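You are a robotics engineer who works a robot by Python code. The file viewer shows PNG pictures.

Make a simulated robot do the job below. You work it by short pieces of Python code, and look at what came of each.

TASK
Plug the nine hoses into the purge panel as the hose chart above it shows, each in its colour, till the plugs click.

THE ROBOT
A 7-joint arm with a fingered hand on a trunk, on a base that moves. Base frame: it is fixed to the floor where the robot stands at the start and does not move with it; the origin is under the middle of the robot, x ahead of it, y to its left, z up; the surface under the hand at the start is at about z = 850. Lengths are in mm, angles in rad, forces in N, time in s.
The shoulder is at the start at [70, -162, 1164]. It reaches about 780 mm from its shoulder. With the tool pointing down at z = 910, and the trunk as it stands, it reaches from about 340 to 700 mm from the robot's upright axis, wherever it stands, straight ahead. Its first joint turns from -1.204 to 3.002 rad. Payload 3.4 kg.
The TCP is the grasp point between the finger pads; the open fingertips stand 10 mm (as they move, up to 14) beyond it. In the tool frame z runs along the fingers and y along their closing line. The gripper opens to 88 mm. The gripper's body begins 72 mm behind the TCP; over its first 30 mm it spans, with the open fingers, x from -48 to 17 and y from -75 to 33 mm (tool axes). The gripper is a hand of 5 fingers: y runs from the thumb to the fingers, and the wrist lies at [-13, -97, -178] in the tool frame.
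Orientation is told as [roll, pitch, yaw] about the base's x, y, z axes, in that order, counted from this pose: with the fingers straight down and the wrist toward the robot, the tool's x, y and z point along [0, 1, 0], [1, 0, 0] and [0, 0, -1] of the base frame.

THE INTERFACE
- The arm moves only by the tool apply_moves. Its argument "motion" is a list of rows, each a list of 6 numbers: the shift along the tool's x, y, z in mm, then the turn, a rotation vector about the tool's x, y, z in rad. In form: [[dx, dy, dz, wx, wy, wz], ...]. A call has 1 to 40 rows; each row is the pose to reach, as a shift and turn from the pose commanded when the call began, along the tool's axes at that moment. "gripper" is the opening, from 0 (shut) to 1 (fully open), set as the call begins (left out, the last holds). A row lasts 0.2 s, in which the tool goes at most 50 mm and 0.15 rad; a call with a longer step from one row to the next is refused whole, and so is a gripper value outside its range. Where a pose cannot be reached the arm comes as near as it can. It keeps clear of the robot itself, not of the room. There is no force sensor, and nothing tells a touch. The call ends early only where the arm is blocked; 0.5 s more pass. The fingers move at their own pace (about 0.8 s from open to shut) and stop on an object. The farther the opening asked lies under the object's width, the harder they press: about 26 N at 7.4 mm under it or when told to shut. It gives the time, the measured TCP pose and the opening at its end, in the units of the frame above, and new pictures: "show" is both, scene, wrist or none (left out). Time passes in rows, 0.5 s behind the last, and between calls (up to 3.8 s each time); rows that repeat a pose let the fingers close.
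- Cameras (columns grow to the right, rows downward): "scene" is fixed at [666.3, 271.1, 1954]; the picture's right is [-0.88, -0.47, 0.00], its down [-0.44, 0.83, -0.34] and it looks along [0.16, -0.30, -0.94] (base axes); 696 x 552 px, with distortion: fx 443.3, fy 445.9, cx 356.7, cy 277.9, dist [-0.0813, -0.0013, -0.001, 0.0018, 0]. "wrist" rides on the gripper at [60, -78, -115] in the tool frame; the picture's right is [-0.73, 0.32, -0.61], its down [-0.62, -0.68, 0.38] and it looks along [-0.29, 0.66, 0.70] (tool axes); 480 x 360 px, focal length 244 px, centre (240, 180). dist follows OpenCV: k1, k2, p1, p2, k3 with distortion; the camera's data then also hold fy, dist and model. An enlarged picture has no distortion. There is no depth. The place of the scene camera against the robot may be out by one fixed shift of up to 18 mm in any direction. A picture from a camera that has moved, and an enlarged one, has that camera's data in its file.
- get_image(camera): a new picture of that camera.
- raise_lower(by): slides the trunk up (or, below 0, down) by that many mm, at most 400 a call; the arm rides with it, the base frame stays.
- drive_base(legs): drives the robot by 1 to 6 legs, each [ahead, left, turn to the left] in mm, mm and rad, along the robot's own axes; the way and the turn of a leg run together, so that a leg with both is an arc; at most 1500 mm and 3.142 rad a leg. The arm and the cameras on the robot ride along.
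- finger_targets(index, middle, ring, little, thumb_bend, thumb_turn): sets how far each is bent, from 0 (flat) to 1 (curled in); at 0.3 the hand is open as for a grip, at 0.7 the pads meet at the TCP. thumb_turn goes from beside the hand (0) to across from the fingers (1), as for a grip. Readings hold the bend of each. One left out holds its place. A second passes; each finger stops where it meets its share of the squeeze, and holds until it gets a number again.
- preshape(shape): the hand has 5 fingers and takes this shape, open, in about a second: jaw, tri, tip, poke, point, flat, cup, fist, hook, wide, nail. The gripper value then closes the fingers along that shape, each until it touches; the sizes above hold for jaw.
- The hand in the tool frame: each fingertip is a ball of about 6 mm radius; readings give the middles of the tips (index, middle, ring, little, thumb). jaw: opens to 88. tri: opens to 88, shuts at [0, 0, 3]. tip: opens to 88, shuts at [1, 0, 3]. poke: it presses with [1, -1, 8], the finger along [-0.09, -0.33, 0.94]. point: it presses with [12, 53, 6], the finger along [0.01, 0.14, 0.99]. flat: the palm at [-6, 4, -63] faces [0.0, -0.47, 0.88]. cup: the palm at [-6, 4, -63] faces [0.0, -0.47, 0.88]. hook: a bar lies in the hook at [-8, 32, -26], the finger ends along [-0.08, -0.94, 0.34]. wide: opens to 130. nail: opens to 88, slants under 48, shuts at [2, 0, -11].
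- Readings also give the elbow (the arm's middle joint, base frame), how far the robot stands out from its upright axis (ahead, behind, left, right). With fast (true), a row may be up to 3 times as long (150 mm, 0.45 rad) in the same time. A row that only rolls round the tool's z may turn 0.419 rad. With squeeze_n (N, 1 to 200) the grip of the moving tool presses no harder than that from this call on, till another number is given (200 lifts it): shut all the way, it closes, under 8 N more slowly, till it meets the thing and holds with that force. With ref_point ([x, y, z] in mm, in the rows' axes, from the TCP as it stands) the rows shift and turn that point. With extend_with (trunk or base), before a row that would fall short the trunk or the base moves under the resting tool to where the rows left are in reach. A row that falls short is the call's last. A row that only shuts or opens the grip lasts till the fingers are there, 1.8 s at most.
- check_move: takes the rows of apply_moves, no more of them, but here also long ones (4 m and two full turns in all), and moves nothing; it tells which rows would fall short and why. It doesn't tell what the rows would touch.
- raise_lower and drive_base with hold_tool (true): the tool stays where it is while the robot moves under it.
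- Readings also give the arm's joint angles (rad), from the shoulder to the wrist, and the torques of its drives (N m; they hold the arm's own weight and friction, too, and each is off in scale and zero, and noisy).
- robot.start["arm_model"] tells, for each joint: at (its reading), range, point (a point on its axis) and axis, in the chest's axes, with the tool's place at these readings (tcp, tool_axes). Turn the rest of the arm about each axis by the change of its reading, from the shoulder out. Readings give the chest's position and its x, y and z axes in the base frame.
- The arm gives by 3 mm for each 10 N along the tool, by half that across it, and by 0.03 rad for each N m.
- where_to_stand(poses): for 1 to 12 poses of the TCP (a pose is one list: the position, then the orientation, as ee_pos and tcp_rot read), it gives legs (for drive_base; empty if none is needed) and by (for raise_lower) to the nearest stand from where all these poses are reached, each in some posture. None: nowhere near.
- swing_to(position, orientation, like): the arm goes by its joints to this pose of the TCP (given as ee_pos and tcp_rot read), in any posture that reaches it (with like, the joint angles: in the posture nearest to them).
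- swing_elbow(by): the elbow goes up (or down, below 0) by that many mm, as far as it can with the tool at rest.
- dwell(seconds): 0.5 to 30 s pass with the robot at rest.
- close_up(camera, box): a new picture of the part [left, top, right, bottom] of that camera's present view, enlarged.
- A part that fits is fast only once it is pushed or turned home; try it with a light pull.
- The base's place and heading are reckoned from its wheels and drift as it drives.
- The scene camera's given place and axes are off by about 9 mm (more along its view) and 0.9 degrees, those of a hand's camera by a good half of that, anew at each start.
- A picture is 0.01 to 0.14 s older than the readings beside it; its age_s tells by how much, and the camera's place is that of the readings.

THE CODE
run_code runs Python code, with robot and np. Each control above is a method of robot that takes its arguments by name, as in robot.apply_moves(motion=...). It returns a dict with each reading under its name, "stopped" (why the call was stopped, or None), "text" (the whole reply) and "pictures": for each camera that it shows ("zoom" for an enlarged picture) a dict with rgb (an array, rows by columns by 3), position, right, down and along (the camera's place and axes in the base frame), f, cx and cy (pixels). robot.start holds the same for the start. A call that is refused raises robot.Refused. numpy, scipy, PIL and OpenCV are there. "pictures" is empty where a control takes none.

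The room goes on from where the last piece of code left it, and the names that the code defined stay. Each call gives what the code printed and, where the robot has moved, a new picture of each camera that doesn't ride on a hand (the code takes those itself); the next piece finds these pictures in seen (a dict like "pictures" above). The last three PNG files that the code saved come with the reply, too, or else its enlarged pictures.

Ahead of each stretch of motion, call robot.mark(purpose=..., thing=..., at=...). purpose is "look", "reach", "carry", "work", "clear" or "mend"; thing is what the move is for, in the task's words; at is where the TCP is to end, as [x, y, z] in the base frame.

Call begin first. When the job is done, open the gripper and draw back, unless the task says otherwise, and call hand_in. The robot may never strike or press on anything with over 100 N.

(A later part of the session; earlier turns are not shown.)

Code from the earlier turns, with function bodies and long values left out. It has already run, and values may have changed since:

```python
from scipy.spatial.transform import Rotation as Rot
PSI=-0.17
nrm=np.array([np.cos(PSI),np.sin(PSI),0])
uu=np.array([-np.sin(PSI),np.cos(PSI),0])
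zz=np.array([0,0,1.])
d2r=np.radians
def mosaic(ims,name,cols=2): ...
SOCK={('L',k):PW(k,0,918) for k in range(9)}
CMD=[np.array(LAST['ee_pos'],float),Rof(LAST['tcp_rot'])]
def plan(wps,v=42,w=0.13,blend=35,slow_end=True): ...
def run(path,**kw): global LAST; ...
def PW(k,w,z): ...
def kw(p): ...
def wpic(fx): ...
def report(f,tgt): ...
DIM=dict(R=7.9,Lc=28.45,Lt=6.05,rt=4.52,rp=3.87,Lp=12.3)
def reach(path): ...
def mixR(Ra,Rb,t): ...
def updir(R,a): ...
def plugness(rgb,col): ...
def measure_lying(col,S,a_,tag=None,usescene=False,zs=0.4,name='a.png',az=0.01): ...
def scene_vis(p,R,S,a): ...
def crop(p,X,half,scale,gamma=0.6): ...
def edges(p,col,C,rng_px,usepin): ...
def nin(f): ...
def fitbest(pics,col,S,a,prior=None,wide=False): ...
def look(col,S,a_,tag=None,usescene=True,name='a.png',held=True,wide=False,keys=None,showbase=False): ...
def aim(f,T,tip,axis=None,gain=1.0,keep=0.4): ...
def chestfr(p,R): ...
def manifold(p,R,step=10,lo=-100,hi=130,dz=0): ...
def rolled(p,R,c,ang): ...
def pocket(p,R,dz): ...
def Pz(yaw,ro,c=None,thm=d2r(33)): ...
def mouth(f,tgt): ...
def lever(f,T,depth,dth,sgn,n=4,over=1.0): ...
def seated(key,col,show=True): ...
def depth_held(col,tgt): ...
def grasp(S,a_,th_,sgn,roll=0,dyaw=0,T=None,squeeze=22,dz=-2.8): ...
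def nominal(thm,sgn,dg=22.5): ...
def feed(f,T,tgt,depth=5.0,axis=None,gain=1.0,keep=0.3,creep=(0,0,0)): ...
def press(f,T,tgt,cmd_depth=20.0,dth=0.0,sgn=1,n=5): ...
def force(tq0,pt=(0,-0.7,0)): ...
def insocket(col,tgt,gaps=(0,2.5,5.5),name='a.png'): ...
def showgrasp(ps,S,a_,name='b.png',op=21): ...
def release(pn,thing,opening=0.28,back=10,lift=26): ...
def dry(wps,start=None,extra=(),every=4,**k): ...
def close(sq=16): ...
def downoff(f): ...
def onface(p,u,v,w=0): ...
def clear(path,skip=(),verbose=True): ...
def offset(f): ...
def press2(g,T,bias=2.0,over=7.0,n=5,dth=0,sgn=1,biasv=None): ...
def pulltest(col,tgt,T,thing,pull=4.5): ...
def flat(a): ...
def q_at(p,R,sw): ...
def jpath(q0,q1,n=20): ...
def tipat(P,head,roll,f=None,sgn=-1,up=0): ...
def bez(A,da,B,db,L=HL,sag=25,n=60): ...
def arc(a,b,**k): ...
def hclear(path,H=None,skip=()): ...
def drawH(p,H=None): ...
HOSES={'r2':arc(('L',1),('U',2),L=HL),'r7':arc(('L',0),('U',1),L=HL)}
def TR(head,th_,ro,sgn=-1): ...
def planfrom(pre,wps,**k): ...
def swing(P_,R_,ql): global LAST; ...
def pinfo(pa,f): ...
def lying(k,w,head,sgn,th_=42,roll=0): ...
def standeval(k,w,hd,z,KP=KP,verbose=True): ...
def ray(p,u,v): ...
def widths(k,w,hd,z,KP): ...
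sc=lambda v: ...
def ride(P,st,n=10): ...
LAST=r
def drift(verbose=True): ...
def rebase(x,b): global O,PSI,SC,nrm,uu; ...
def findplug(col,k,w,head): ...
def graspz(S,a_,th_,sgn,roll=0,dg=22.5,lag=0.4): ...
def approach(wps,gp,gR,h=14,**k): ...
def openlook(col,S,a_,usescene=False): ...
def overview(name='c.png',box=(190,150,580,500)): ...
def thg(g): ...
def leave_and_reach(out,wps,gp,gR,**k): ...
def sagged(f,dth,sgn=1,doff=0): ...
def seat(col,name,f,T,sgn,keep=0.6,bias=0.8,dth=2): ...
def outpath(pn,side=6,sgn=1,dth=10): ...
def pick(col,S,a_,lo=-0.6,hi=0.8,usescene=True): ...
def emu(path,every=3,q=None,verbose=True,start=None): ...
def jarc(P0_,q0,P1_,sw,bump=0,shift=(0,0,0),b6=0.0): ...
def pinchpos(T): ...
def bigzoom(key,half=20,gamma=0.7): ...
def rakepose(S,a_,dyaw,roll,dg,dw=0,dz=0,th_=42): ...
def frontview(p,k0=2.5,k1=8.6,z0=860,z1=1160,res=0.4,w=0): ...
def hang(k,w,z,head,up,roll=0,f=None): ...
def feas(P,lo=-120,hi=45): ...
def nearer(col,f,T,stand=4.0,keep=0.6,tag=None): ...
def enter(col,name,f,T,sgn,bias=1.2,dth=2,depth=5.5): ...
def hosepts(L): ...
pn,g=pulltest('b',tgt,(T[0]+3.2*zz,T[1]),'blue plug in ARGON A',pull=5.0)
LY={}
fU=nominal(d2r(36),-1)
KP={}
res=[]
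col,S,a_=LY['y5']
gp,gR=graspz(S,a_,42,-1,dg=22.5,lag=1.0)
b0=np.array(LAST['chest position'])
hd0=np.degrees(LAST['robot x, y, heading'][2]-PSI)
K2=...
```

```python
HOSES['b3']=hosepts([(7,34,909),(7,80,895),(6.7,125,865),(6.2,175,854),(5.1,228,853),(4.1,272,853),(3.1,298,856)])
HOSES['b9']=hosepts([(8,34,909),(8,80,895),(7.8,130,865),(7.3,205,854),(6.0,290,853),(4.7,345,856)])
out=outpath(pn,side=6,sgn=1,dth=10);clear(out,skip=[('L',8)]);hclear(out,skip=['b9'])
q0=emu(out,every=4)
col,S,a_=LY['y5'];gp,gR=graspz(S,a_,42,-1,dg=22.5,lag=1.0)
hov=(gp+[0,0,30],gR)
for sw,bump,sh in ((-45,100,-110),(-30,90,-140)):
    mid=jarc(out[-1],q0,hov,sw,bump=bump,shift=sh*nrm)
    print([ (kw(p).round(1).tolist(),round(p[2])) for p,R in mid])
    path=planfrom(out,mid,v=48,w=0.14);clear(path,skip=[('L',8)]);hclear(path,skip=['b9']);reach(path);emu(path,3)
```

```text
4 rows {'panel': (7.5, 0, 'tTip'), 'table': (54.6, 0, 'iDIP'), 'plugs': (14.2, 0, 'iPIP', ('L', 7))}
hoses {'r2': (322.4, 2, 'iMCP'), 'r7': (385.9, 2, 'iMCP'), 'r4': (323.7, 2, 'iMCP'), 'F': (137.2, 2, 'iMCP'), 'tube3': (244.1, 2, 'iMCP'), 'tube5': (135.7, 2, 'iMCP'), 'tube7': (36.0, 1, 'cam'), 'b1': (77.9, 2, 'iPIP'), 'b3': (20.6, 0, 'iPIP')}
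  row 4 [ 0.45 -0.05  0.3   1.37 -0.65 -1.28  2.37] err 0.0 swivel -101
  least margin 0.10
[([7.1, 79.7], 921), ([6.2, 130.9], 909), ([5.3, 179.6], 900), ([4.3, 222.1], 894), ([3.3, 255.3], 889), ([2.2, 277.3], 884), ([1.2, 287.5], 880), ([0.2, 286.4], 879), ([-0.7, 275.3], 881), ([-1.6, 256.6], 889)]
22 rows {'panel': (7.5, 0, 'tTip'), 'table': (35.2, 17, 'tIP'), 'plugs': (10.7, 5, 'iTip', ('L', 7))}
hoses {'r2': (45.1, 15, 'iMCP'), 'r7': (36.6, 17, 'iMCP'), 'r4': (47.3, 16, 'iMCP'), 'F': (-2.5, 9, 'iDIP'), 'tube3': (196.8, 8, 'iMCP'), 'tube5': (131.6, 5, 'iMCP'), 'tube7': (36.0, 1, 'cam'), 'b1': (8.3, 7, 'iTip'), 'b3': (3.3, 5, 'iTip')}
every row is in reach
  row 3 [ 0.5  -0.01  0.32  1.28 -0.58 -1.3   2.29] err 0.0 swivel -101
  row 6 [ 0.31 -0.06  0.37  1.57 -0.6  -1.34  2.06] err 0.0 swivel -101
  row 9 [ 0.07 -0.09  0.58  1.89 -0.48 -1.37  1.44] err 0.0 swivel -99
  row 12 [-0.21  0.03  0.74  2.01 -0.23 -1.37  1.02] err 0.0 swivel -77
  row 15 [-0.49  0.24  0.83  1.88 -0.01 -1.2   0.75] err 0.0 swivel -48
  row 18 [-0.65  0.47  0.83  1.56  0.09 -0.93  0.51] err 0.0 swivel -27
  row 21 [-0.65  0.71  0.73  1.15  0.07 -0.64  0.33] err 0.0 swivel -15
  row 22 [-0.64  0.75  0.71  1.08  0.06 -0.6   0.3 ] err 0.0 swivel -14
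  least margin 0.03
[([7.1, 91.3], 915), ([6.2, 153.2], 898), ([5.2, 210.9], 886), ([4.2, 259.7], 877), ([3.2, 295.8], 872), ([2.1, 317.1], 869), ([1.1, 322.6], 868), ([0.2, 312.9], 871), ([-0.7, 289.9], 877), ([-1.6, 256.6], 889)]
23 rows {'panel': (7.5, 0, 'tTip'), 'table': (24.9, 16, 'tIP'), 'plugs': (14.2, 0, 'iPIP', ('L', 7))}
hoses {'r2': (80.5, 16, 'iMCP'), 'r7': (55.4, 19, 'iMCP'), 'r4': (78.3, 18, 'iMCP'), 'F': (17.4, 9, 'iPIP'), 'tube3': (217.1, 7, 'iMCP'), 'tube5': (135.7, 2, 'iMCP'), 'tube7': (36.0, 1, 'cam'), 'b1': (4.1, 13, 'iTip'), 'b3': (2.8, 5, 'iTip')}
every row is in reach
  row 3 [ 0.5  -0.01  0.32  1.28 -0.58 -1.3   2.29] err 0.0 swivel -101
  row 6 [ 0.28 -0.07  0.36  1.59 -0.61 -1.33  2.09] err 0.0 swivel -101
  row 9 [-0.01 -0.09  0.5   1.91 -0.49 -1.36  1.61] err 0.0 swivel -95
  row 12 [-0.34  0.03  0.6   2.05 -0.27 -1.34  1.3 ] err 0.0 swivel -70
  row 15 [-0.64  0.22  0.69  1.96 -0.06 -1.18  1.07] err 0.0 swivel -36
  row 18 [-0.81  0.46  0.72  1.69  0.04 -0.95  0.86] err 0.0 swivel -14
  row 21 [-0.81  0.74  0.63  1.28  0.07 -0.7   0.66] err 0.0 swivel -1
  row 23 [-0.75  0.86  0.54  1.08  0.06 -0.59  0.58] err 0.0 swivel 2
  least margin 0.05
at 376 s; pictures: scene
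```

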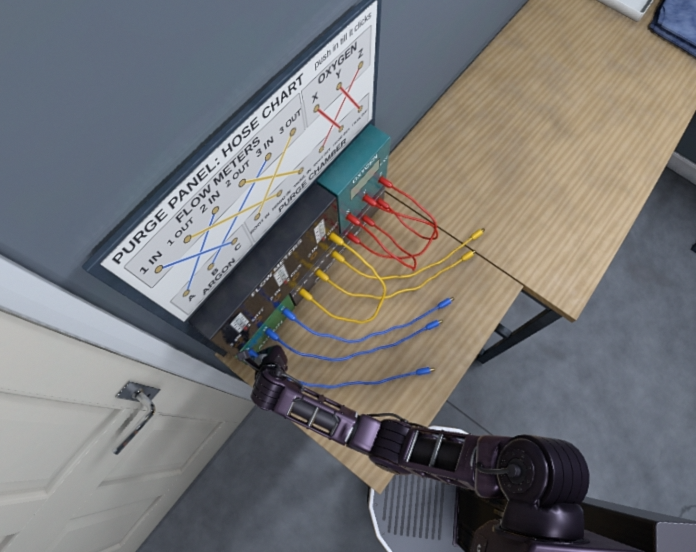

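```python
for sw,bump,sh,b6 in ((-45,170,-125,0.35),(-45,160,-130,0.5)):
    mid=jarc(out[-1],q0,hov,sw,bump=bump,shift=sh*nrm,b6=b6)
    print([ (kw(p).round(1).tolist(),round(p[2])) for p,R in mid])
    path=planfrom(out,mid,v=48,w=0.14);clear(path[4:],skip=[('L',8)]);hclear(path[4:],skip=['b9']);reach(path);emu(path,3)
```

```text
[([7.1, 84.3], 942), ([6.2, 139.7], 950), ([5.3, 191.7], 957), ([4.3, 236.3], 960), ([3.3, 270.3], 959), ([2.2, 291.6], 951), ([1.2, 299.7], 937), ([0.2, 295.2], 920), ([-0.7, 279.9], 903), ([-1.6, 256.6], 889)]
19 rows {'panel': (34.9, 0, 'tTip'), 'table': (42.6, 18, 'iDIP'), 'plugs': (20.4, 0, 'iTip', ('L', 7))}
hoses {'r2': (73.1, 11, 'iTip'), 'r7': (55.5, 15, 'iMCP'), 'r4': (64.8, 15, 'iMCP'), 'F': (26.4, 6, 'iTip'), 'tube3': (195.3, 3, 'iMCP'), 'tube5': (127.0, 1, 'iMCP'), 'tube7': (67.7, 0, 'cam'), 'b1': (42.9, 2, 'iTip'), 'b3': (21.0, 1, 'iTip')}
every row is in reach
  row 3 [ 0.5  -0.01  0.32  1.28 -0.58 -1.3   2.29] err 0.0 swivel -101
  row 6 [ 0.24 -0.04  0.32  1.68 -0.56 -1.32  2.07] err 0.0 swivel -97
  row 9 [-0.18  0.09  0.39  2.12 -0.32 -1.33  1.68] err 0.0 swivel -78
  row 12 [-0.63  0.25  0.55  2.28 -0.13 -1.16  1.49] err 0.0 swivel -42
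  row 15 [-0.95  0.36  0.69  2.16 -0.08 -0.93  1.34] err 0.0 swivel -13
  row 18 [-1.04  0.53  0.72  1.85 -0.07 -0.79  1.12] err 0.0 swivel -0
  row 21 [-0.97  0.84  0.56  1.36 -0.01 -0.67  0.95] err 0.0 swivel 12
  row 23 [-0.84  0.97  0.37  1.08  0.06 -0.58  0.85] err 0.0 swivel 18
  least margin 0.08
[([7.1, 85.9], 939), ([6.2, 142.6], 944), ([5.3, 195.8], 949), ([4.3, 241.1], 951), ([3.3, 275.3], 949), ([2.2, 296.3], 941), ([1.2, 303.7], 929), ([0.2, 298.1], 914), ([-0.7, 281.5], 900), ([-1.6, 256.6], 889)]
20 rows {'panel': (34.5, 0, 'tTip'), 'table': (42.6, 19, 'iDIP'), 'plugs': (18.6, 1, 'iTip', ('L', 7))}
hoses {'r2': (77.1, 11, 'iTip'), 'r7': (57.0, 17, 'iMCP'), 'r4': (69.0, 16, 'iMCP'), 'F': (24.6, 6, 'iTip'), 'tube3': (200.6, 3, 'iMCP'), 'tube5': (129.9, 1, 'iMCP'), 'tube7': (69.2, 0, 'cam'), 'b1': (41.2, 3, 'iTip'), 'b3': (17.9, 1, 'iTip')}
every row is in reach
  row 3 [ 0.5  -0.01  0.32  1.28 -0.58 -1.3   2.29] err 0.0 swivel -101
  row 6 [ 0.22 -0.01  0.28  1.67 -0.54 -1.29  2.13] err 0.0 swivel -95
  row 9 [-0.25  0.15  0.31  2.08 -0.34 -1.19  1.86] err 0.0 swivel -71
  row 12 [-0.72  0.29  0.44  2.23 -0.3  -0.95  1.76] err 0.0 swivel -33
  row 15 [-1.01  0.35  0.59  2.13 -0.36 -0.74  1.65] err 0.0 swivel -4
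  row 18 [-1.08  0.48  0.66  1.89 -0.32 -0.68  1.41] err 0.0 swivel 5
  row 21 [-1.07  0.78  0.56  1.51 -0.18 -0.68  1.23] err 0.0 swivel 16
  row 24 [-0.89  1.05  0.25  1.08  0.06 -0.57  1.04] err 0.0 swivel 29
  least margin 0.07
at 376 s; pictures: scene
```

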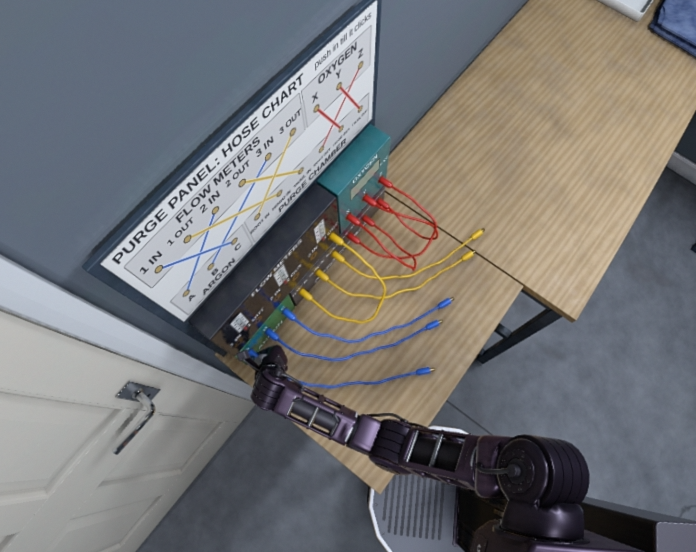

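```python
mid=jarc(out[-1],q0,hov,-45,bump=170,shift=-125*nrm,b6=0.35)
path=planfrom(out,mid,v=48,w=0.14)
if reach(path):
    robot.mark(purpose='clear',thing='blue plug in ARGON A',at=out[-1][0].round().tolist())
    run(out[:2],gripper=0.27)
    robot.mark(purpose='reach',thing='loose plug of the yellow hose from TRAIL IN',at=gp.round().tolist())
    run(path[2:])
    f,T=openlook('y',S,a_,False)
    overview('c.png')
    mosaic([seated(('L',k_),'b') for k_ in (6,7,8)],'b.png',3)
```

```text
every row is in reach
t 377.0 pos [970.0, 237.5, 912.7] err [ 1.02  0.42 -2.38] [0.003, 0.002, 0.001] gap 23.3 q [0.54, 0.01, 0.32, 1.19, -0.54, -1.31, 2.26] chest z 1322.1 stopped None
t 381.7 pos [632.2, -324.0, 885.9] err [ 0.81  0.16 -3.58] [-0.001, -0.003, 0.001] gap 25.0 q [-0.75, 0.86, 0.53, 1.09, 0.05, -0.6, 0.6] chest z 1321.2 stopped None
sockets 0 d [-0.01  0.04 -0.42 -0.14 -0.02  0.  ] rms 0.00 T-CMD [ 1.13 -0.63 -3.83] [-0.002, -0.002, 0.001]
S [ 619.69 -345.02  857.04] ['151/221'] R 7.90 | tool a [-0.74  0.01  0.68] theta 42.6 dg 22.0 tips beyond axis -26.5 gap 25.0 sd [0.11 0.47 0.19 0.42 0.41]
open offset -25.59 side -3.1
('L', 6) b shoulder gap -0.40 yaw -1.5 ['62/85']
('L', 7) b shoulder gap -0.82 yaw 0.5 ['61/85']
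('L', 8) b shoulder gap -0.55 yaw -0.4 ['64/88']
at 382 s; pictures: scene, a.png, c.png, b.png
```

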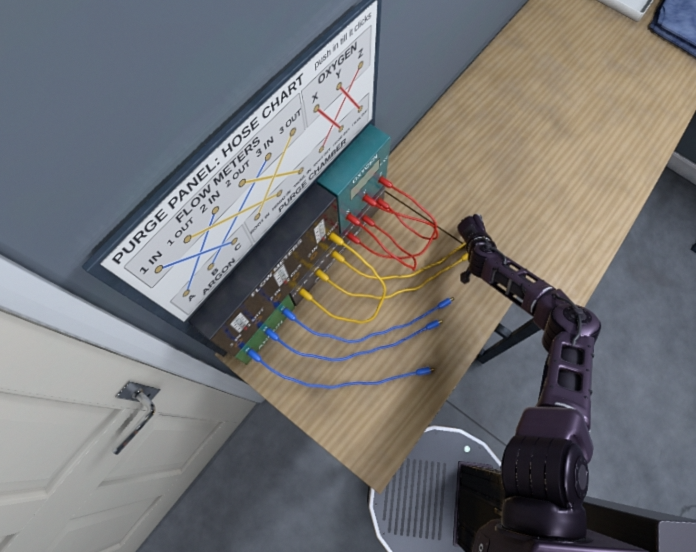

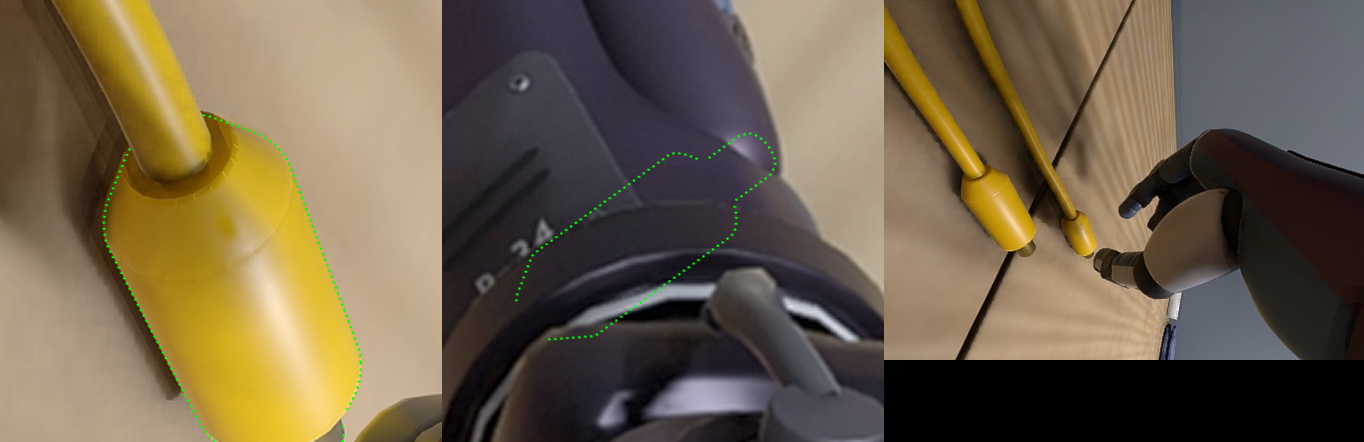

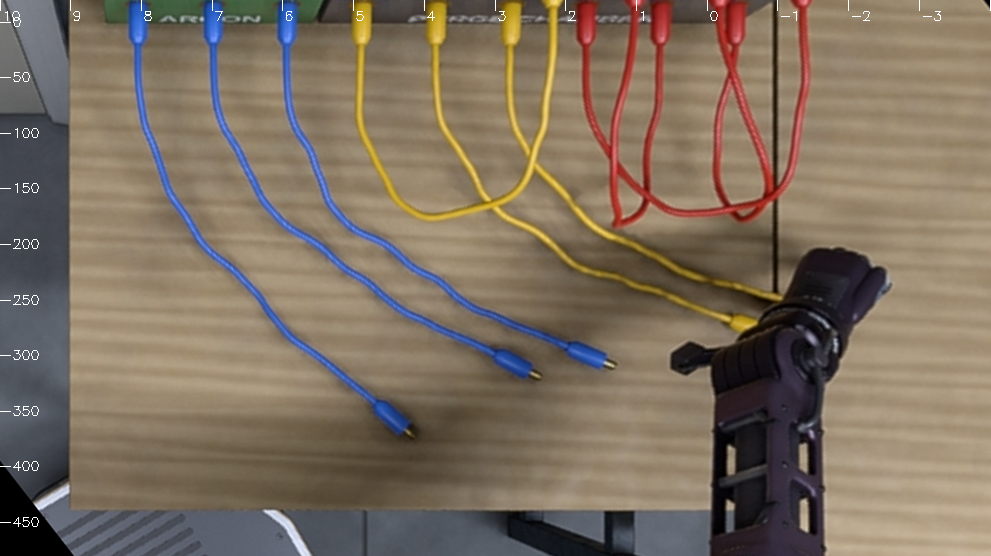

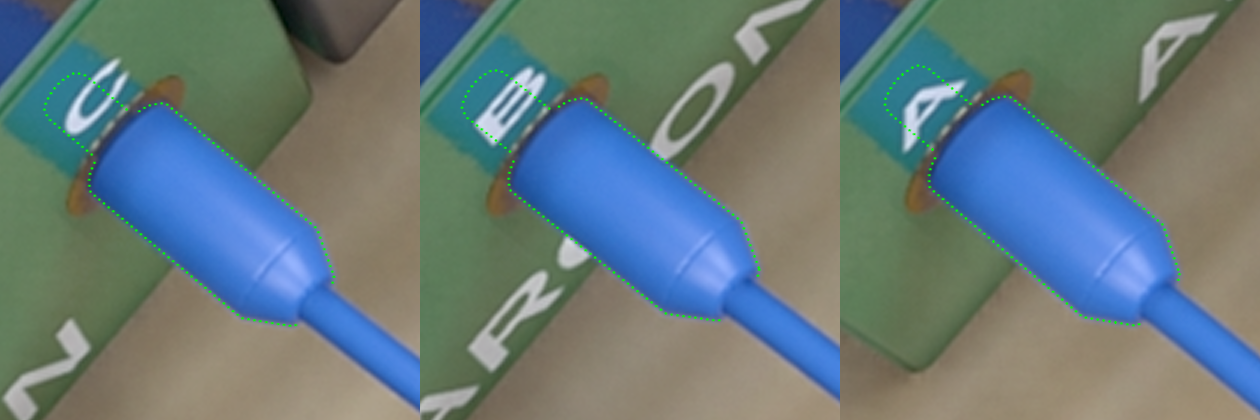

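```python
S=f['S'];a_=flat(f['a'])
dsp=(S-22.6*a_-[0,0,0.2])-(T[0]+T[1]@np.array([0.9,-0.5,3.0]));print(dsp)
gp=CMD[0]+dsp;gR=CMD[1].copy()
path=[(gp+[0,0,15],gR),(gp+[0,0,6],gR),(gp+[0,0,1.5],gR),(gp,gR)];clear(path)
run(path)
f,T,ok=pick('y',S,a_,-0.3,0.7,False);print(ok)
```

```text
[ -2.26   1.24 -25.98]
4 rows {'panel': (210.3, 0, 'iMCP'), 'table': (16.7, 3, 'iDIP'), 'plugs': (165.4, 3, 'iMCP', ('L', 0))}
t 383.6 pos [630.9, -323.1, 861.4] err [ 1.77 -0.18 -2.1 ] [-0.001, -0.005, -0.001] gap 25.0 q [-0.65, 0.83, 0.48, 0.98, -0.02, -0.53, 0.61] chest z 1321.2 stopped None
sockets 0 d [ 0.13 -0.2  -0.42  0.15  0.15 -0.03] rms 0.00 T-CMD [ 1.57 -1.08 -2.58] [-0.001, -0.001, 0.0]
S [ 620.48 -344.19  856.83] ['115/220'] R 7.90 | tool a [-0.74  0.01  0.67] theta 42.1 dg 20.6 tips beyond axis -2.1 gap 25.0 sd [0.39 0.52 0.21 1.08 0.6 ]
open offset -1.23 side -0.5
False
at 384 s; pictures: scene, a.png
```

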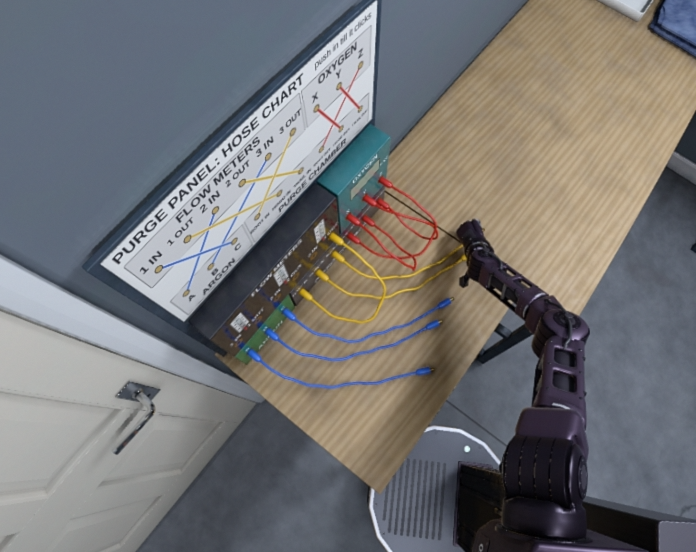

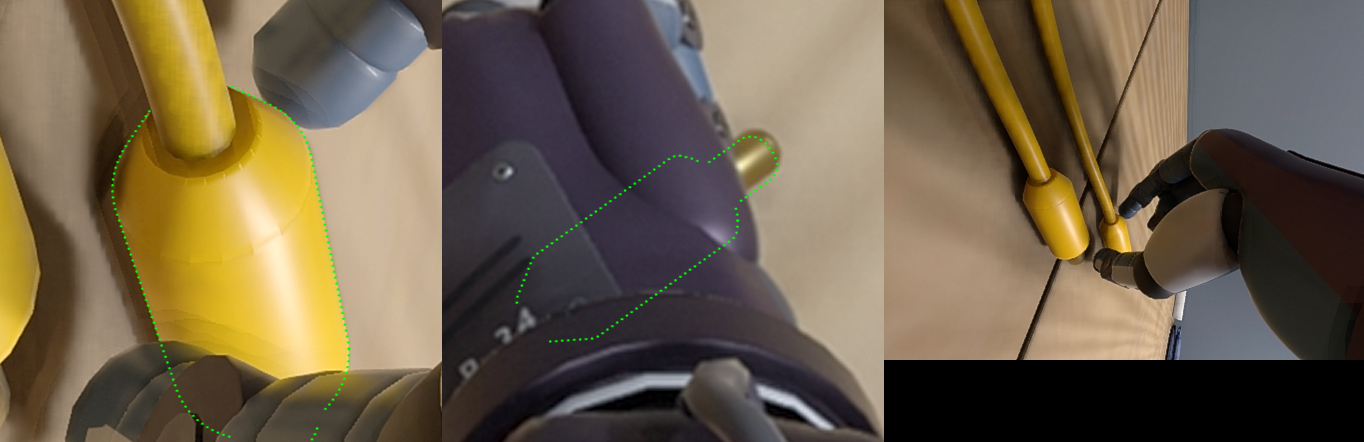

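```python
gp=CMD[0]-1.3*a_-[0,0,1.45]
run([(gp,gR)])
f,T,ok=pick('y',f['S'],a_,-0.35,0.75,False);print(ok)
```

```text
t 384.0 pos [630.5, -322.0, 861.7] err [ 0.82 -0.26 -0.35] [-0.003, -0.003, 0.001] gap 25.0 q [-0.65, 0.83, 0.48, 0.98, -0.03, -0.54, 0.61] chest z 1321.2 stopped None
sockets 0 d [ 0.11 -0.1  -0.55  0.01  0.13 -0.02] rms 0.00 T-CMD [ 0.88 -1.36 -0.89] [-0.001, -0.003, 0.002]
S [ 620.62 -343.84  857.72] ['121/219'] R 7.90 | tool a [-0.74  0.01  0.67] theta 42.1 dg 21.0 tips beyond axis -1.5 gap 25.0 sd [0.39 0.5  0.21 1.1  0.6 ]
open offset -0.56 side -0.1
False
at 384 s; pictures: scene, a.png
```

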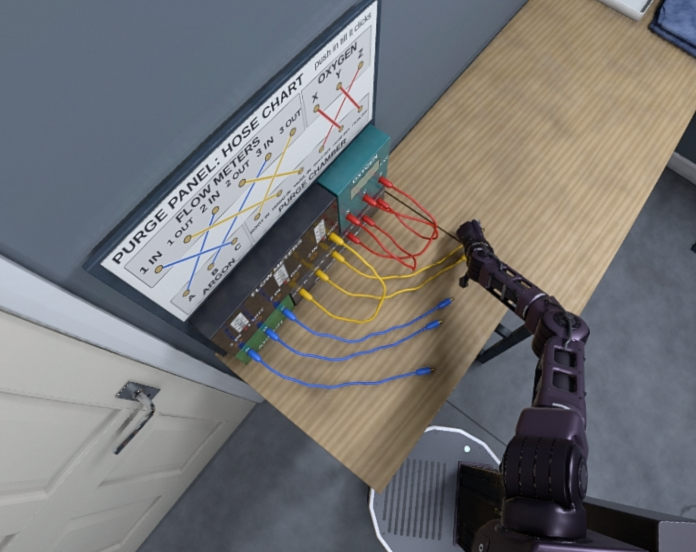

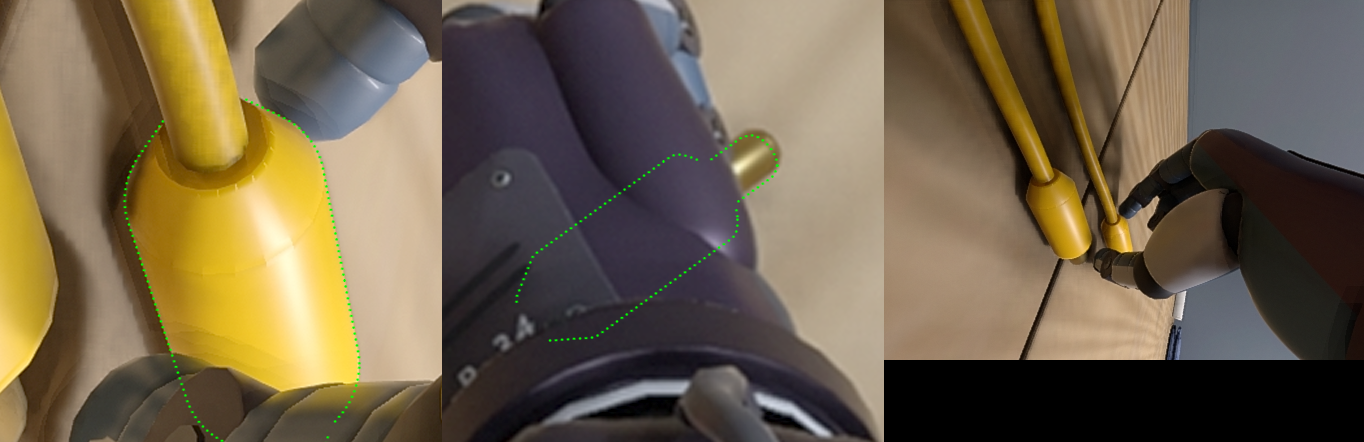

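```python
gp=CMD[0]-0.8*a_-[0,0,0.8]
r=run([(gp,gR)]*2,gripper=0.0,squeeze_n=16);print(r['fingertips'][0],r['fingertips'][4])
f,T,fx=look('y',f['S'],f['a'],usescene=False,showbase=True);print('offset',offset(f))
class raised:
    """plan as if the trunk stood dz higher"""
    def __init__(s,dz): s.dz=dz
    def __enter__(s):
        s.c=list(LAST['chest position']);s.p=CMD[0].copy();LAST['chest position']=[s.c[0],s.c[1],s.c[2]+s.dz];CMD[0]=s.p+[0,0,s.dz]
    def __exit__(s,*a): LAST['chest position']=s.c;CMD[0]=s.p
tgt=SOCK[('U',5)]
fa=sagged(f,3,-1);fb=sagged(f,5,-1)
def carry5():
    return [tipat(PW(0.6,285,1010),-85,-8,fa,-1,up=12),tipat(PW(2.6,225,1060),-58,-25,fb,-1,up=24),tipat(PW(4.1,140,1065),-28,-45,fb,-1,up=22),tipat(PW(4.85,58,1035),-7,-56,fb,-1,up=9),tipat(tgt-13*nrm,0,-58,fb,-1,up=1)]
with raised(120):
    pb=plan(carry5(),v=40);clear(pb);hclear(pb);emu(pb,2)
```

```text
t 384.9 pos [629.9, -322.3, 860.5] err [-0.12 -1.29 -0.75] [-0.003, -0.003, 0.001] gap 4.9 q [-0.64, 0.82, 0.48, 0.98, -0.03, -0.53, 0.61] chest z 1321.2 stopped None
[-0.1, 12.2, 3.8] [-0.4, -11.8, 2.6]
sockets 0 d [ 0.59  0.43 -0.12 -0.53  0.67 -0.13] rms 0.00 T-CMD [ 0.5  -0.93 -2.32] [-0.002, -0.003, 0.001]
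S [ 619.13 -344.13  856.37] ['70/221'] R 7.90 | tool a [-0.75 -0.02  0.66] theta 41.5 dg 22.6 tips beyond axis -0.6 gap 4.9 sd [1.03 1.38 0.72 2.41 1.41]
offset 0.0401260159439251
19 rows {'panel': (37.0, 18, 'little'), 'table': (136.5, 0, 'iDIP'), 'plugs': (74.9, 18, 'iTip', ('L', 5))}
hoses {'r2': (77.3, 5, 'iTip'), 'r7': (67.3, 2, 'iPIP'), 'r4': (58.9, 2, 'iPIP'), 'F': (64.0, 10, 'iTip'), 'tube3': (86.5, 18, 'tTip'), 'tube5': (30.3, 18, 'little'), 'tube7': (80.9, 18, 'palmL'), 'b1': (89.4, 18, 'iPIP'), 'b3': (120.1, 18, 'iPIP'), 'b9': (156.9, 18, 'palmL')}
  row 2 [-0.78  0.75  0.5   1.33 -0.12 -0.71  0.6 ] err 0.0 swivel 2
  row 4 [-0.87  0.69  0.45  1.66 -0.22 -0.89  0.55] err 0.0 swivel 3
  row 6 [-0.87  0.71  0.33  1.88 -0.28 -1.08  0.44] err 0.0 swivel 3
  row 8 [-0.76  0.79  0.17  2.   -0.28 -1.27  0.23] err 0.0 swivel -3
  row 10 [-0.56  0.76  0.07  2.04 -0.28 -1.37 -0.1 ] err 0.0 swivel -16
  row 12 [-0.37  0.73 -0.02  1.99 -0.23 -1.38 -0.42] err 0.0 swivel -26
  row 14 [-0.19  0.76 -0.13  1.88 -0.12 -1.37 -0.67] err 0.0 swivel -29
  row 16 [ 0.01  0.79 -0.25  1.7   0.07 -1.31 -0.92] err 0.0 swivel -28
  row 18 [ 0.24  0.77 -0.35  1.42  0.25 -1.22 -1.22] err 0.0 swivel -30
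  row 19 [ 0.3   0.76 -0.37  1.34  0.3  -1.2  -1.3 ] err 0.0 swivel -30
  least margin 0.03
at 385 s; pictures: scene, a.png
```

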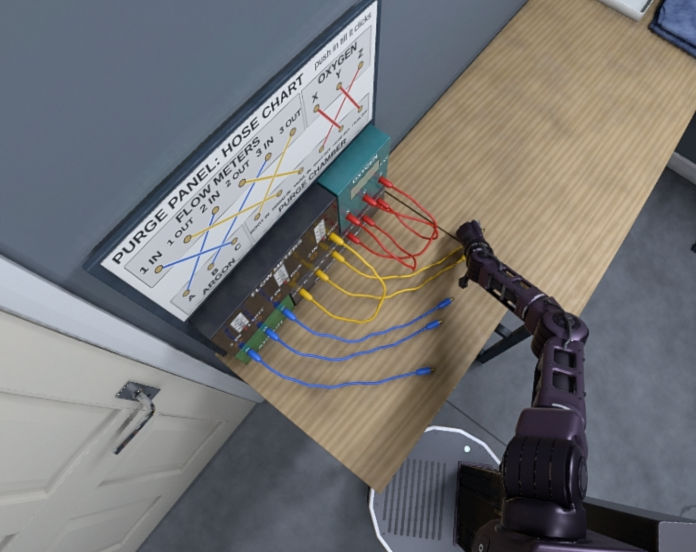

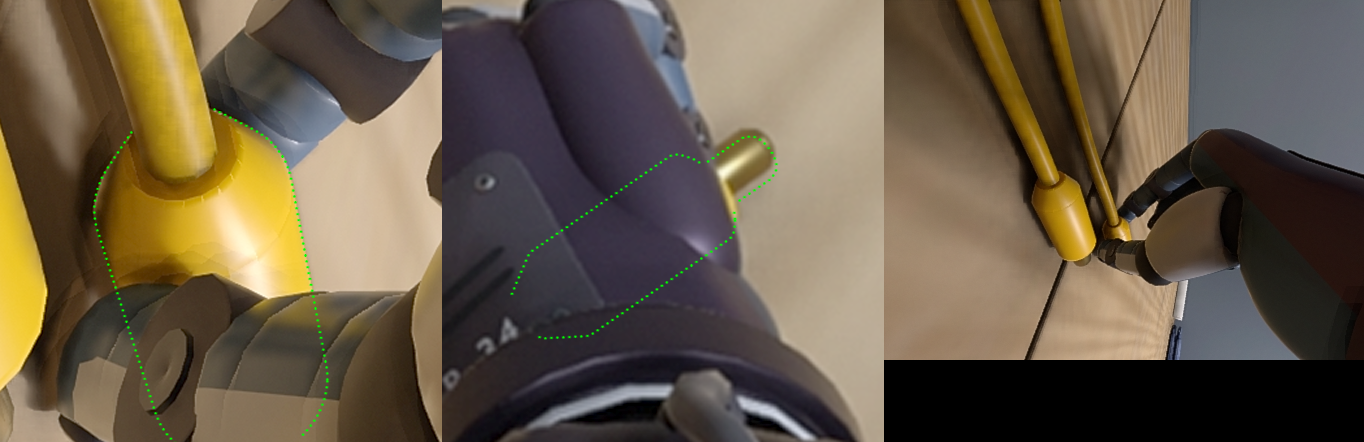

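```python
print(LAST['bend'])
def trunk(by,**k):
    global LAST
    c0=np.array(LAST['chest position']);r=robot.raise_lower(by=by,**k);LAST=r
    dz=r['chest position'][2]-c0[2]
    if not k.get('hold_tool'): CMD[0]=CMD[0]+[0,0,dz]
    print('t',r['clock'],'dz %.1f'%dz,'err',np.array(r['ee_pos'])-CMD[0],'gap',r['finger_gap'],r['fingertips'][0],r['fingertips'][4],'stopped',r['stopped']);return r
robot.mark(purpose='carry',thing='yellow hose plug to 2 OUT',at=pb[-1][0].round().tolist())
trunk(120)
f,T,fx=look('y',f,None,usescene=False,showbase=True);print('offset',offset(f))
fa=sagged(f,1,-1);fb=sagged(f,2,-1)
def carry5():
    return [tipat(PW(0.6,285,1015),-85,-8,fa,-1,up=14),tipat(PW(2.6,220,1065),-58,-25,fb,-1,up=32),tipat(PW(4.1,135,1068),-28,-45,fb,-1,up=32),tipat(PW(4.85,58,1037),-7,-56,fb,-1,up=13),tipat(tgt-13*nrm,0,-58,fb,-1,up=1)]
pb,ok=dry(carry5(),v=40,every=2,extra=[tipat(tgt+20*nrm,0,-58,fb,-1)]);hclear(pb)
overview('c.png');
```

```text
[0.62, 0.93, 0.95, 0.96, 0.67, 1.0]
t 386.7 dz 120.7 err [ 0.08 -0.79 -2.35] gap 11.4 [0.9, 10.3, 3.5] [-0.3, -11.1, 2.4] stopped None
sockets 0 d [-0.1   0.06 -0.33 -0.15 -0.12  0.02] rms 0.00 T-CMD [ 0.44 -1.41 -2.4 ] [-0.001, -0.003, 0.0]
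S [ 622.63 -344.79  977.48] ['86/199'] R 7.90 | tool a [-0.74  0.12  0.66] theta 41.8 dg 22.0 tips beyond axis 0.3 gap 11.4 sd [0.28 0.79 0.23 0.62 0.44]
offset 0.6845601802338991
19 rows {'panel': (37.7, 18, 'iTip'), 'table': (137.6, 0, 'iDIP'), 'plugs': (74.9, 18, 'iTip', ('L', 5))}
every row is in reach
  row 2 [-0.76  0.74  0.49  1.34 -0.17 -0.77  0.65] err 0.0 swivel 1
  row 4 [-0.8   0.66  0.41  1.67 -0.33 -1.03  0.6 ] err 0.0 swivel -1
  row 6 [-0.74  0.64  0.25  1.84 -0.48 -1.24  0.47] err 0.0 swivel -6
  row 8 [-0.6   0.6   0.13  1.9  -0.64 -1.33  0.2 ] err 0.0 swivel -19
  row 10 [-0.46  0.59 -0.    1.9  -0.71 -1.34 -0.06] err 0.0 swivel -28
  row 12 [-0.3   0.63 -0.15  1.84 -0.66 -1.32 -0.28] err 0.0 swivel -31
  row 14 [-0.16  0.69 -0.23  1.77 -0.46 -1.26 -0.51] err 0.0 swivel -30
  row 16 [-0.01  0.75 -0.3   1.65 -0.19 -1.2  -0.77] err 0.0 swivel -28
  row 18 [ 0.19  0.77 -0.38  1.45  0.09 -1.13 -1.06] err 0.0 swivel -28
  row 19 [ 0.24  0.77 -0.4   1.39  0.14 -1.12 -1.13] err 0.0 swivel -28
  least margin 0.07
hoses {'r2': (77.2, 6, 'iTip'), 'r7': (67.9, 2, 'iPIP'), 'r4': (59.1, 2, 'iPIP'), 'F': (61.0, 10, 'iTip'), 'tube3': (86.4, 18, 'tTip'), 'tube5': (31.6, 18, 'little'), 'tube7': (82.0, 18, 'palmL'), 'b1': (85.6, 18, 'iPIP'), 'b3': (117.1, 18, 'iPIP'), 'b9': (155.4, 18, 'palmL')}
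at 387 s; pictures: scene, a.png, c.png
```

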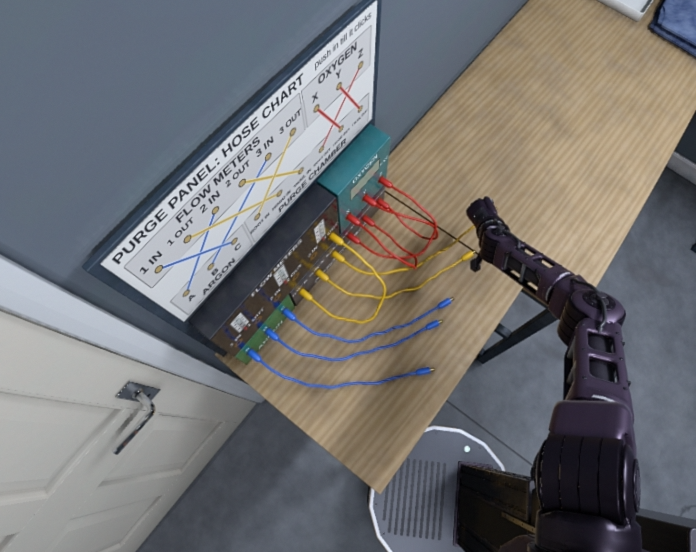

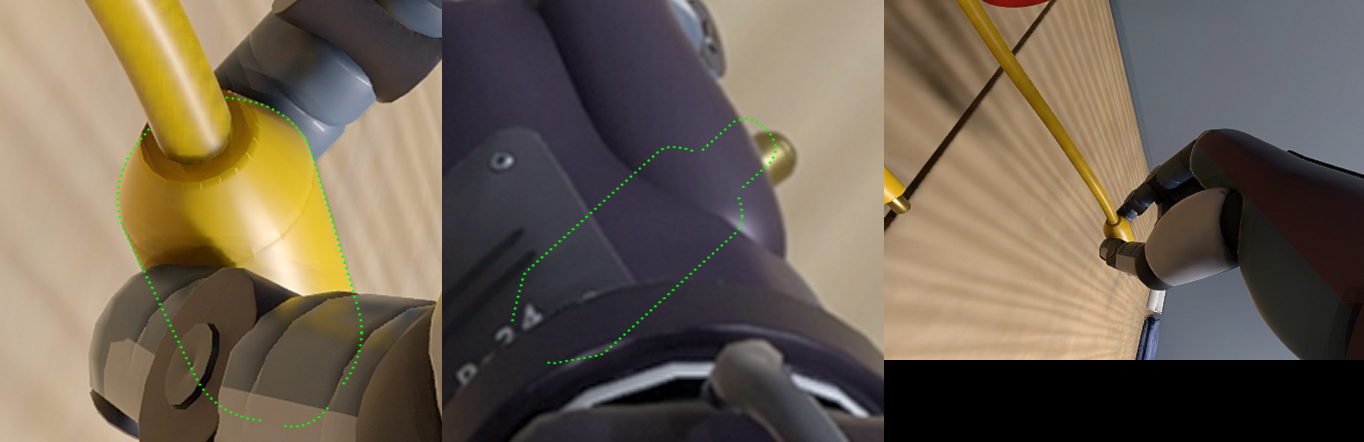

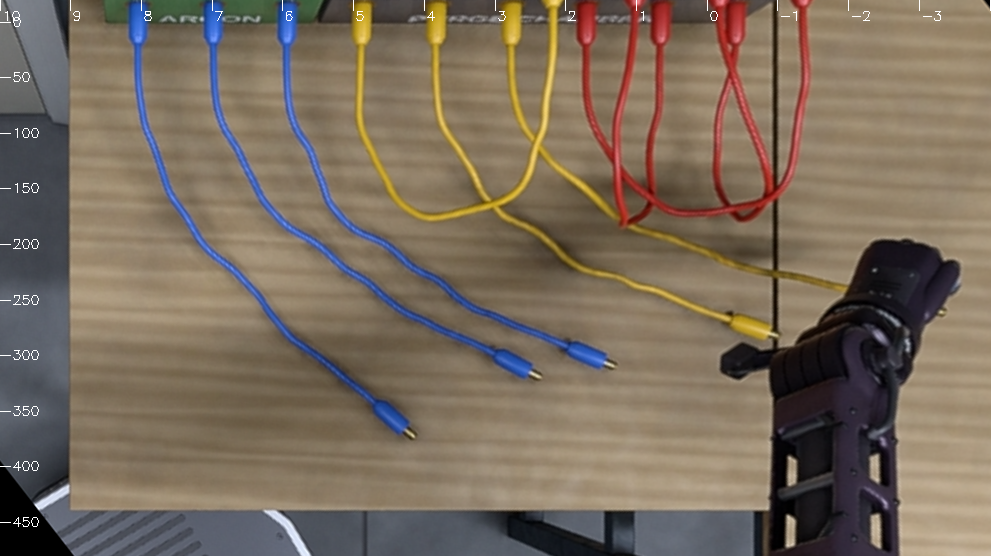

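```python
fa=nominal(d2r(38),-1,22.3);fb=nominal(d2r(36),-1,22.3)
pb,ok=dry(carry5(),v=40,every=4,extra=[tipat(tgt+20*nrm,0,-58,fb,-1)])
if ok:
    r=run(pb);print(r['fingertips'][0],r['fingertips'][4])
    TQ0=np.array(LAST['joint torques'])
    f,T,fx=look('y',fb,None,showbase=True,wide=True);report(f,tgt);print('offset',offset(f))
    overview('c.png')
```

```text
19 rows {'panel': (35.7, 18, 'little'), 'table': (137.5, 0, 'iDIP'), 'plugs': (74.1, 18, 'iTip', ('L', 5))}
every row is in reach
  row 4 [-0.87  0.69  0.43  1.68 -0.25 -0.94  0.58] err 0.0 swivel 4
  row 8 [-0.67  0.71  0.12  1.96 -0.45 -1.32  0.2 ] err 0.0 swivel -9
  row 12 [-0.3   0.7  -0.14  1.89 -0.46 -1.36 -0.36] err 0.0 swivel -27
  row 16 [ 0.04  0.79 -0.32  1.65  0.   -1.25 -0.87] err 0.0 swivel -26
  row 19 [ 0.31  0.77 -0.41  1.33  0.3  -1.19 -1.25] err 0.0 swivel -28
  least margin 0.06
t 392.0 pos [909.4, 53.4, 1013.2] err [ 1.89 -2.46 -0.58] [-0.002, 0.001, -0.005] gap 11.6 q [0.26, 0.67, -0.23, 1.33, 0.2, -1.22, -1.38] chest z 1442.5 stopped None
[-0.1, 11.0, 3.5] [1.6, -11.1, 2.0]
sockets 1 d [-0.05  0.07 -0.01  0.24  0.03  0.43] rms 0.01 T-CMD [ 1.01 -2.09 -3.69] [-0.002, 0.001, -0.004]
S [ 931.42   48.5  1010.86] ['100/250', '56/94'] R 7.98 | tool a [-0.85 -0.05  0.52] theta 31.4 dg 22.6 tips beyond axis 0.0 gap 11.6 sd [0.41 0.22 0.99 0.35 1.73]
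tip from socket: left -0.38 up -1.72 depth -12.21 | axis left 2.3 up 5.7 deg
offset 0.3222227052955588
at 392 s; pictures: scene, a.png, c.png
```

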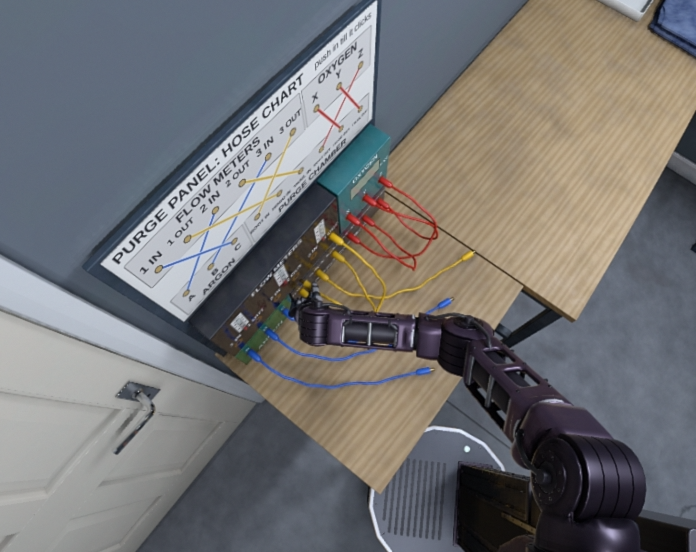

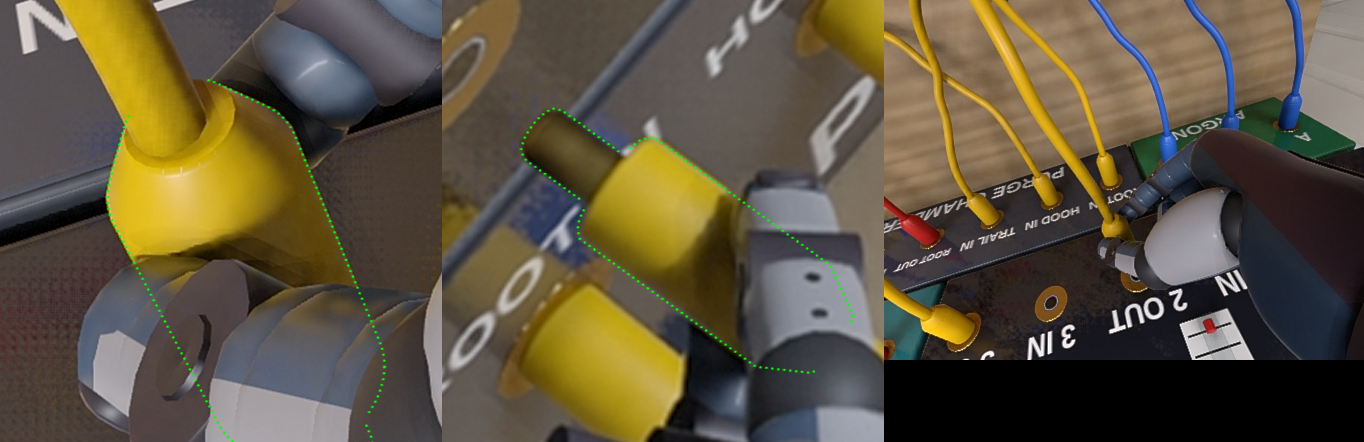

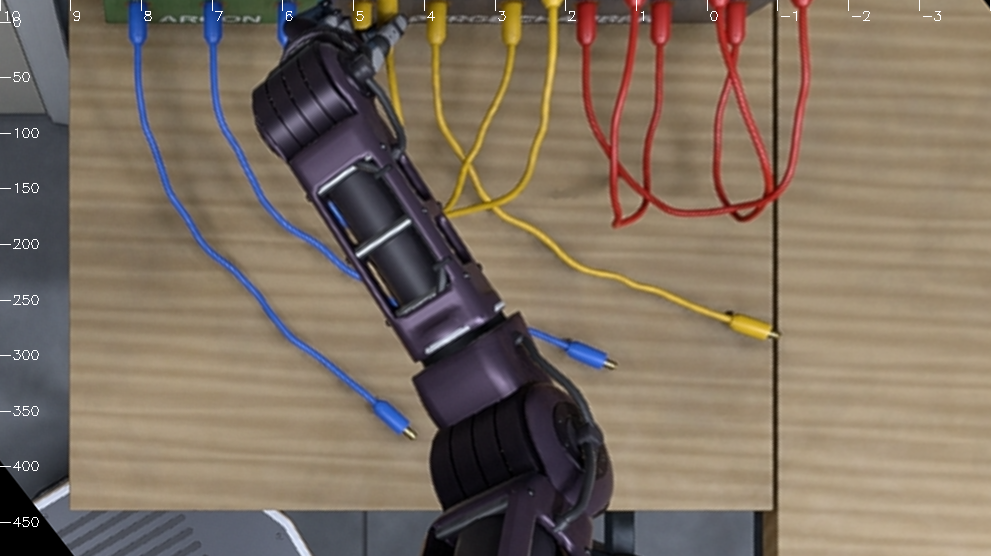

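```python
for keep in (0.0,0.3,0.6):
    pp,RR=aim(f,T,tgt-4*nrm,nrm,1.0,keep);P=[(pp+d_*nrm,RR) for d_ in (0,16.5,20)]
    print(keep,np.degrees(Rot.from_matrix(RR@CMD[1].T).as_rotvec()),'hand theta %.1f'%np.degrees(np.arcsin(RR[:,2]@nrm)));
    for p_ in P[1:]:clear([p_]);hclear([p_],skip=['r2','r7','r4','b1','b3','b9'])
print(LAST['fingertips'],LAST['bend'])
```

```text
0.0 [ 0.97  5.61 -2.31] hand theta 31.5
1 rows {'panel': (5.0, 0, 'little'), 'table': (144.2, 0, 'iDIP'), 'plugs': (75.5, 0, 'iTip', ('L', 5))}
hoses {'F': (82.1, 0, 'iTip'), 'tube3': (78.5, 0, 'tTip'), 'tube5': (8.2, 0, 'little'), 'tube7': (66.7, 0, 'palmL')}
1 rows {'panel': (1.5, 0, 'little'), 'table': (144.2, 0, 'iDIP'), 'plugs': (75.5, 0, 'iTip', ('L', 5))}
hoses {'F': (82.6, 0, 'iTip'), 'tube3': (78.2, 0, 'tTip'), 'tube5': (7.4, 0, 'little'), 'tube7': (65.9, 0, 'palmL')}
0.3 [ 0.97  5.61 -2.31] hand theta 31.5
1 rows {'panel': (5.4, 0, 'little'), 'table': (145.3, 0, 'iDIP'), 'plugs': (76.6, 0, 'iTip', ('L', 5))}
hoses {'F': (83.2, 0, 'iTip'), 'tube3': (78.9, 0, 'tTip'), 'tube5': (8.3, 0, 'little'), 'tube7': (66.1, 0, 'palmL')}
1 rows {'panel': (1.9, 0, 'little'), 'table': (145.3, 0, 'iDIP'), 'plugs': (76.6, 0, 'iTip', ('L', 5))}
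hoses {'F': (83.7, 0, 'iTip'), 'tube3': (78.5, 0, 'tTip'), 'tube5': (7.5, 0, 'little'), 'tube7': (65.3, 0, 'palmL')}
0.6 [ 0.97  5.61 -2.31] hand theta 31.5
1 rows {'panel': (5.9, 0, 'little'), 'table': (146.4, 0, 'iDIP'), 'plugs': (77.8, 0, 'iTip', ('L', 5))}
hoses {'F': (84.3, 0, 'iTip'), 'tube3': (79.2, 0, 'tTip'), 'tube5': (8.5, 0, 'little'), 'tube7': (65.6, 0, 'palmL')}
1 rows {'panel': (2.4, 0, 'little'), 'table': (146.4, 0, 'iDIP'), 'plugs': (77.8, 0, 'iTip', ('L', 5))}
hoses {'F': (84.8, 0, 'iTip'), 'tube3': (78.8, 0, 'tTip'), 'tube5': (7.6, 0, 'little'), 'tube7': (64.7, 0, 'palmL')}
[[-0.1, 11.0, 3.5], [-6.9, -2.1, -49.4], [-21.7, -4.8, -54.9], [-30.9, -5.7, -58.2], [1.6, -11.1, 2.0]] [0.65, 1.0, 1.0, 1.0, 0.65, 1.0]
at 392 s; pictures: none, as the robot has not moved
```

```python
def nearer2(col,f,T,stand=4.0,keep=0.7,gain=0.7):
    pp,RR=aim(f,T,tgt-stand*nrm,nrm,gain,keep)
    path=[(pp-3*nrm,mixR(CMD[1],RR,0.7)),(pp,RR)]
    if not reach(path):return f,T
    run(path)
    f,T,fx=look(col,f,None,None,showbase=False);report(f,tgt);print('offset',offset(f));return f,T
f,T=nearer2('y',f,T)
```

```text
every row is in reach
t 393.1 pos [917.1, 53.6, 1013.4] err [ 0.97 -1.6  -3.48] [0.001, 0.005, -0.004] gap 11.5 q [0.36, 0.66, -0.24, 1.23, 0.24, -1.28, -1.44] chest z 1441.1 stopped None
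sockets 1 d [ 0.75  0.46 -0.67 -0.73  0.96 -0.6 ] rms 0.01 T-CMD [ 1.67 -1.62 -4.86] [-0.002, 0.007, -0.002]
S [ 940.66   48.04 1010.03] ['98/243', '51/91'] R 7.95 | tool a [-0.85 -0.01  0.53] theta 31.8 dg 22.4 tips beyond axis -0.4 gap 11.5 sd [0.53 0.29 1.2  0.37 1.68]
tip from socket: left 0.57 up -3.92 depth -2.96 | axis left 1.5 up -0.7 deg
offset 0.26014744144968677
at 393 s; pictures: scene, a.png
```

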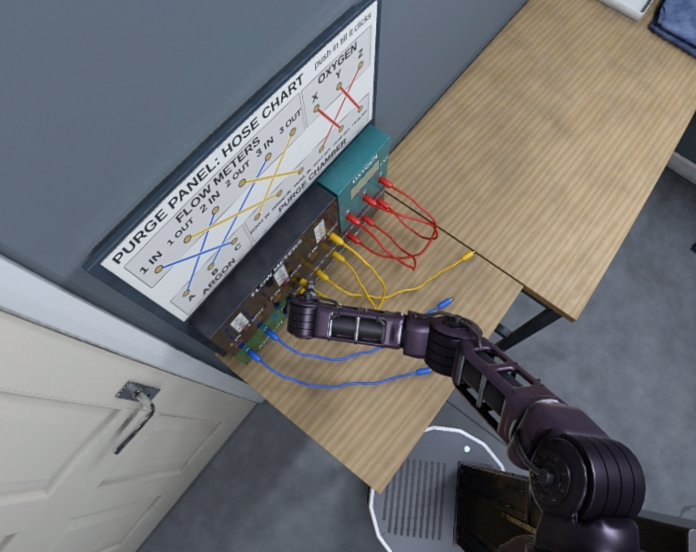

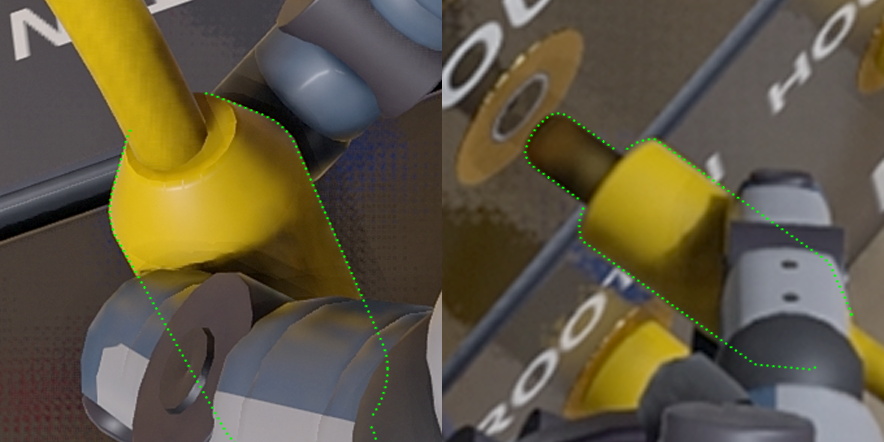

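```python
robot.mark(purpose='work',thing='yellow hose plug into 2 OUT',at=(CMD[0]+15*nrm).round().tolist())
run([(CMD[0]+3.3*zz-0.4*uu+1.2*nrm,CMD[1])])
f,T,fx=look('y',f,None,None,showbase=True);report(f,tgt);print('offset',offset(f))
```

```text
t 393.7 pos [918.8, 52.1, 1017.0] err [ 1.56 -2.5  -3.18] [0.001, 0.004, -0.004] gap 11.5 q [0.36, 0.66, -0.24, 1.23, 0.25, -1.28, -1.44] chest z 1441.1 stopped None
sockets 1 d [ 0.08 -1.27  0.01  1.83  0.41  0.49] rms 0.02 T-CMD [ 1.9  -2.17 -5.47] [-0.001, 0.006, -0.001]
S [ 941.82   46.96 1013.26] ['96/245', '51/91'] R 7.95 | tool a [-0.85 -0.02  0.52] theta 31.4 dg 22.2 tips beyond axis -0.2 gap 11.5 sd [0.51 0.28 1.19 0.38 1.76]
tip from socket: left -0.27 up -0.53 depth -1.63 | axis left 1.6 up 0.0 deg
offset 0.41106066470416464
at 394 s; pictures: scene, a.png
```

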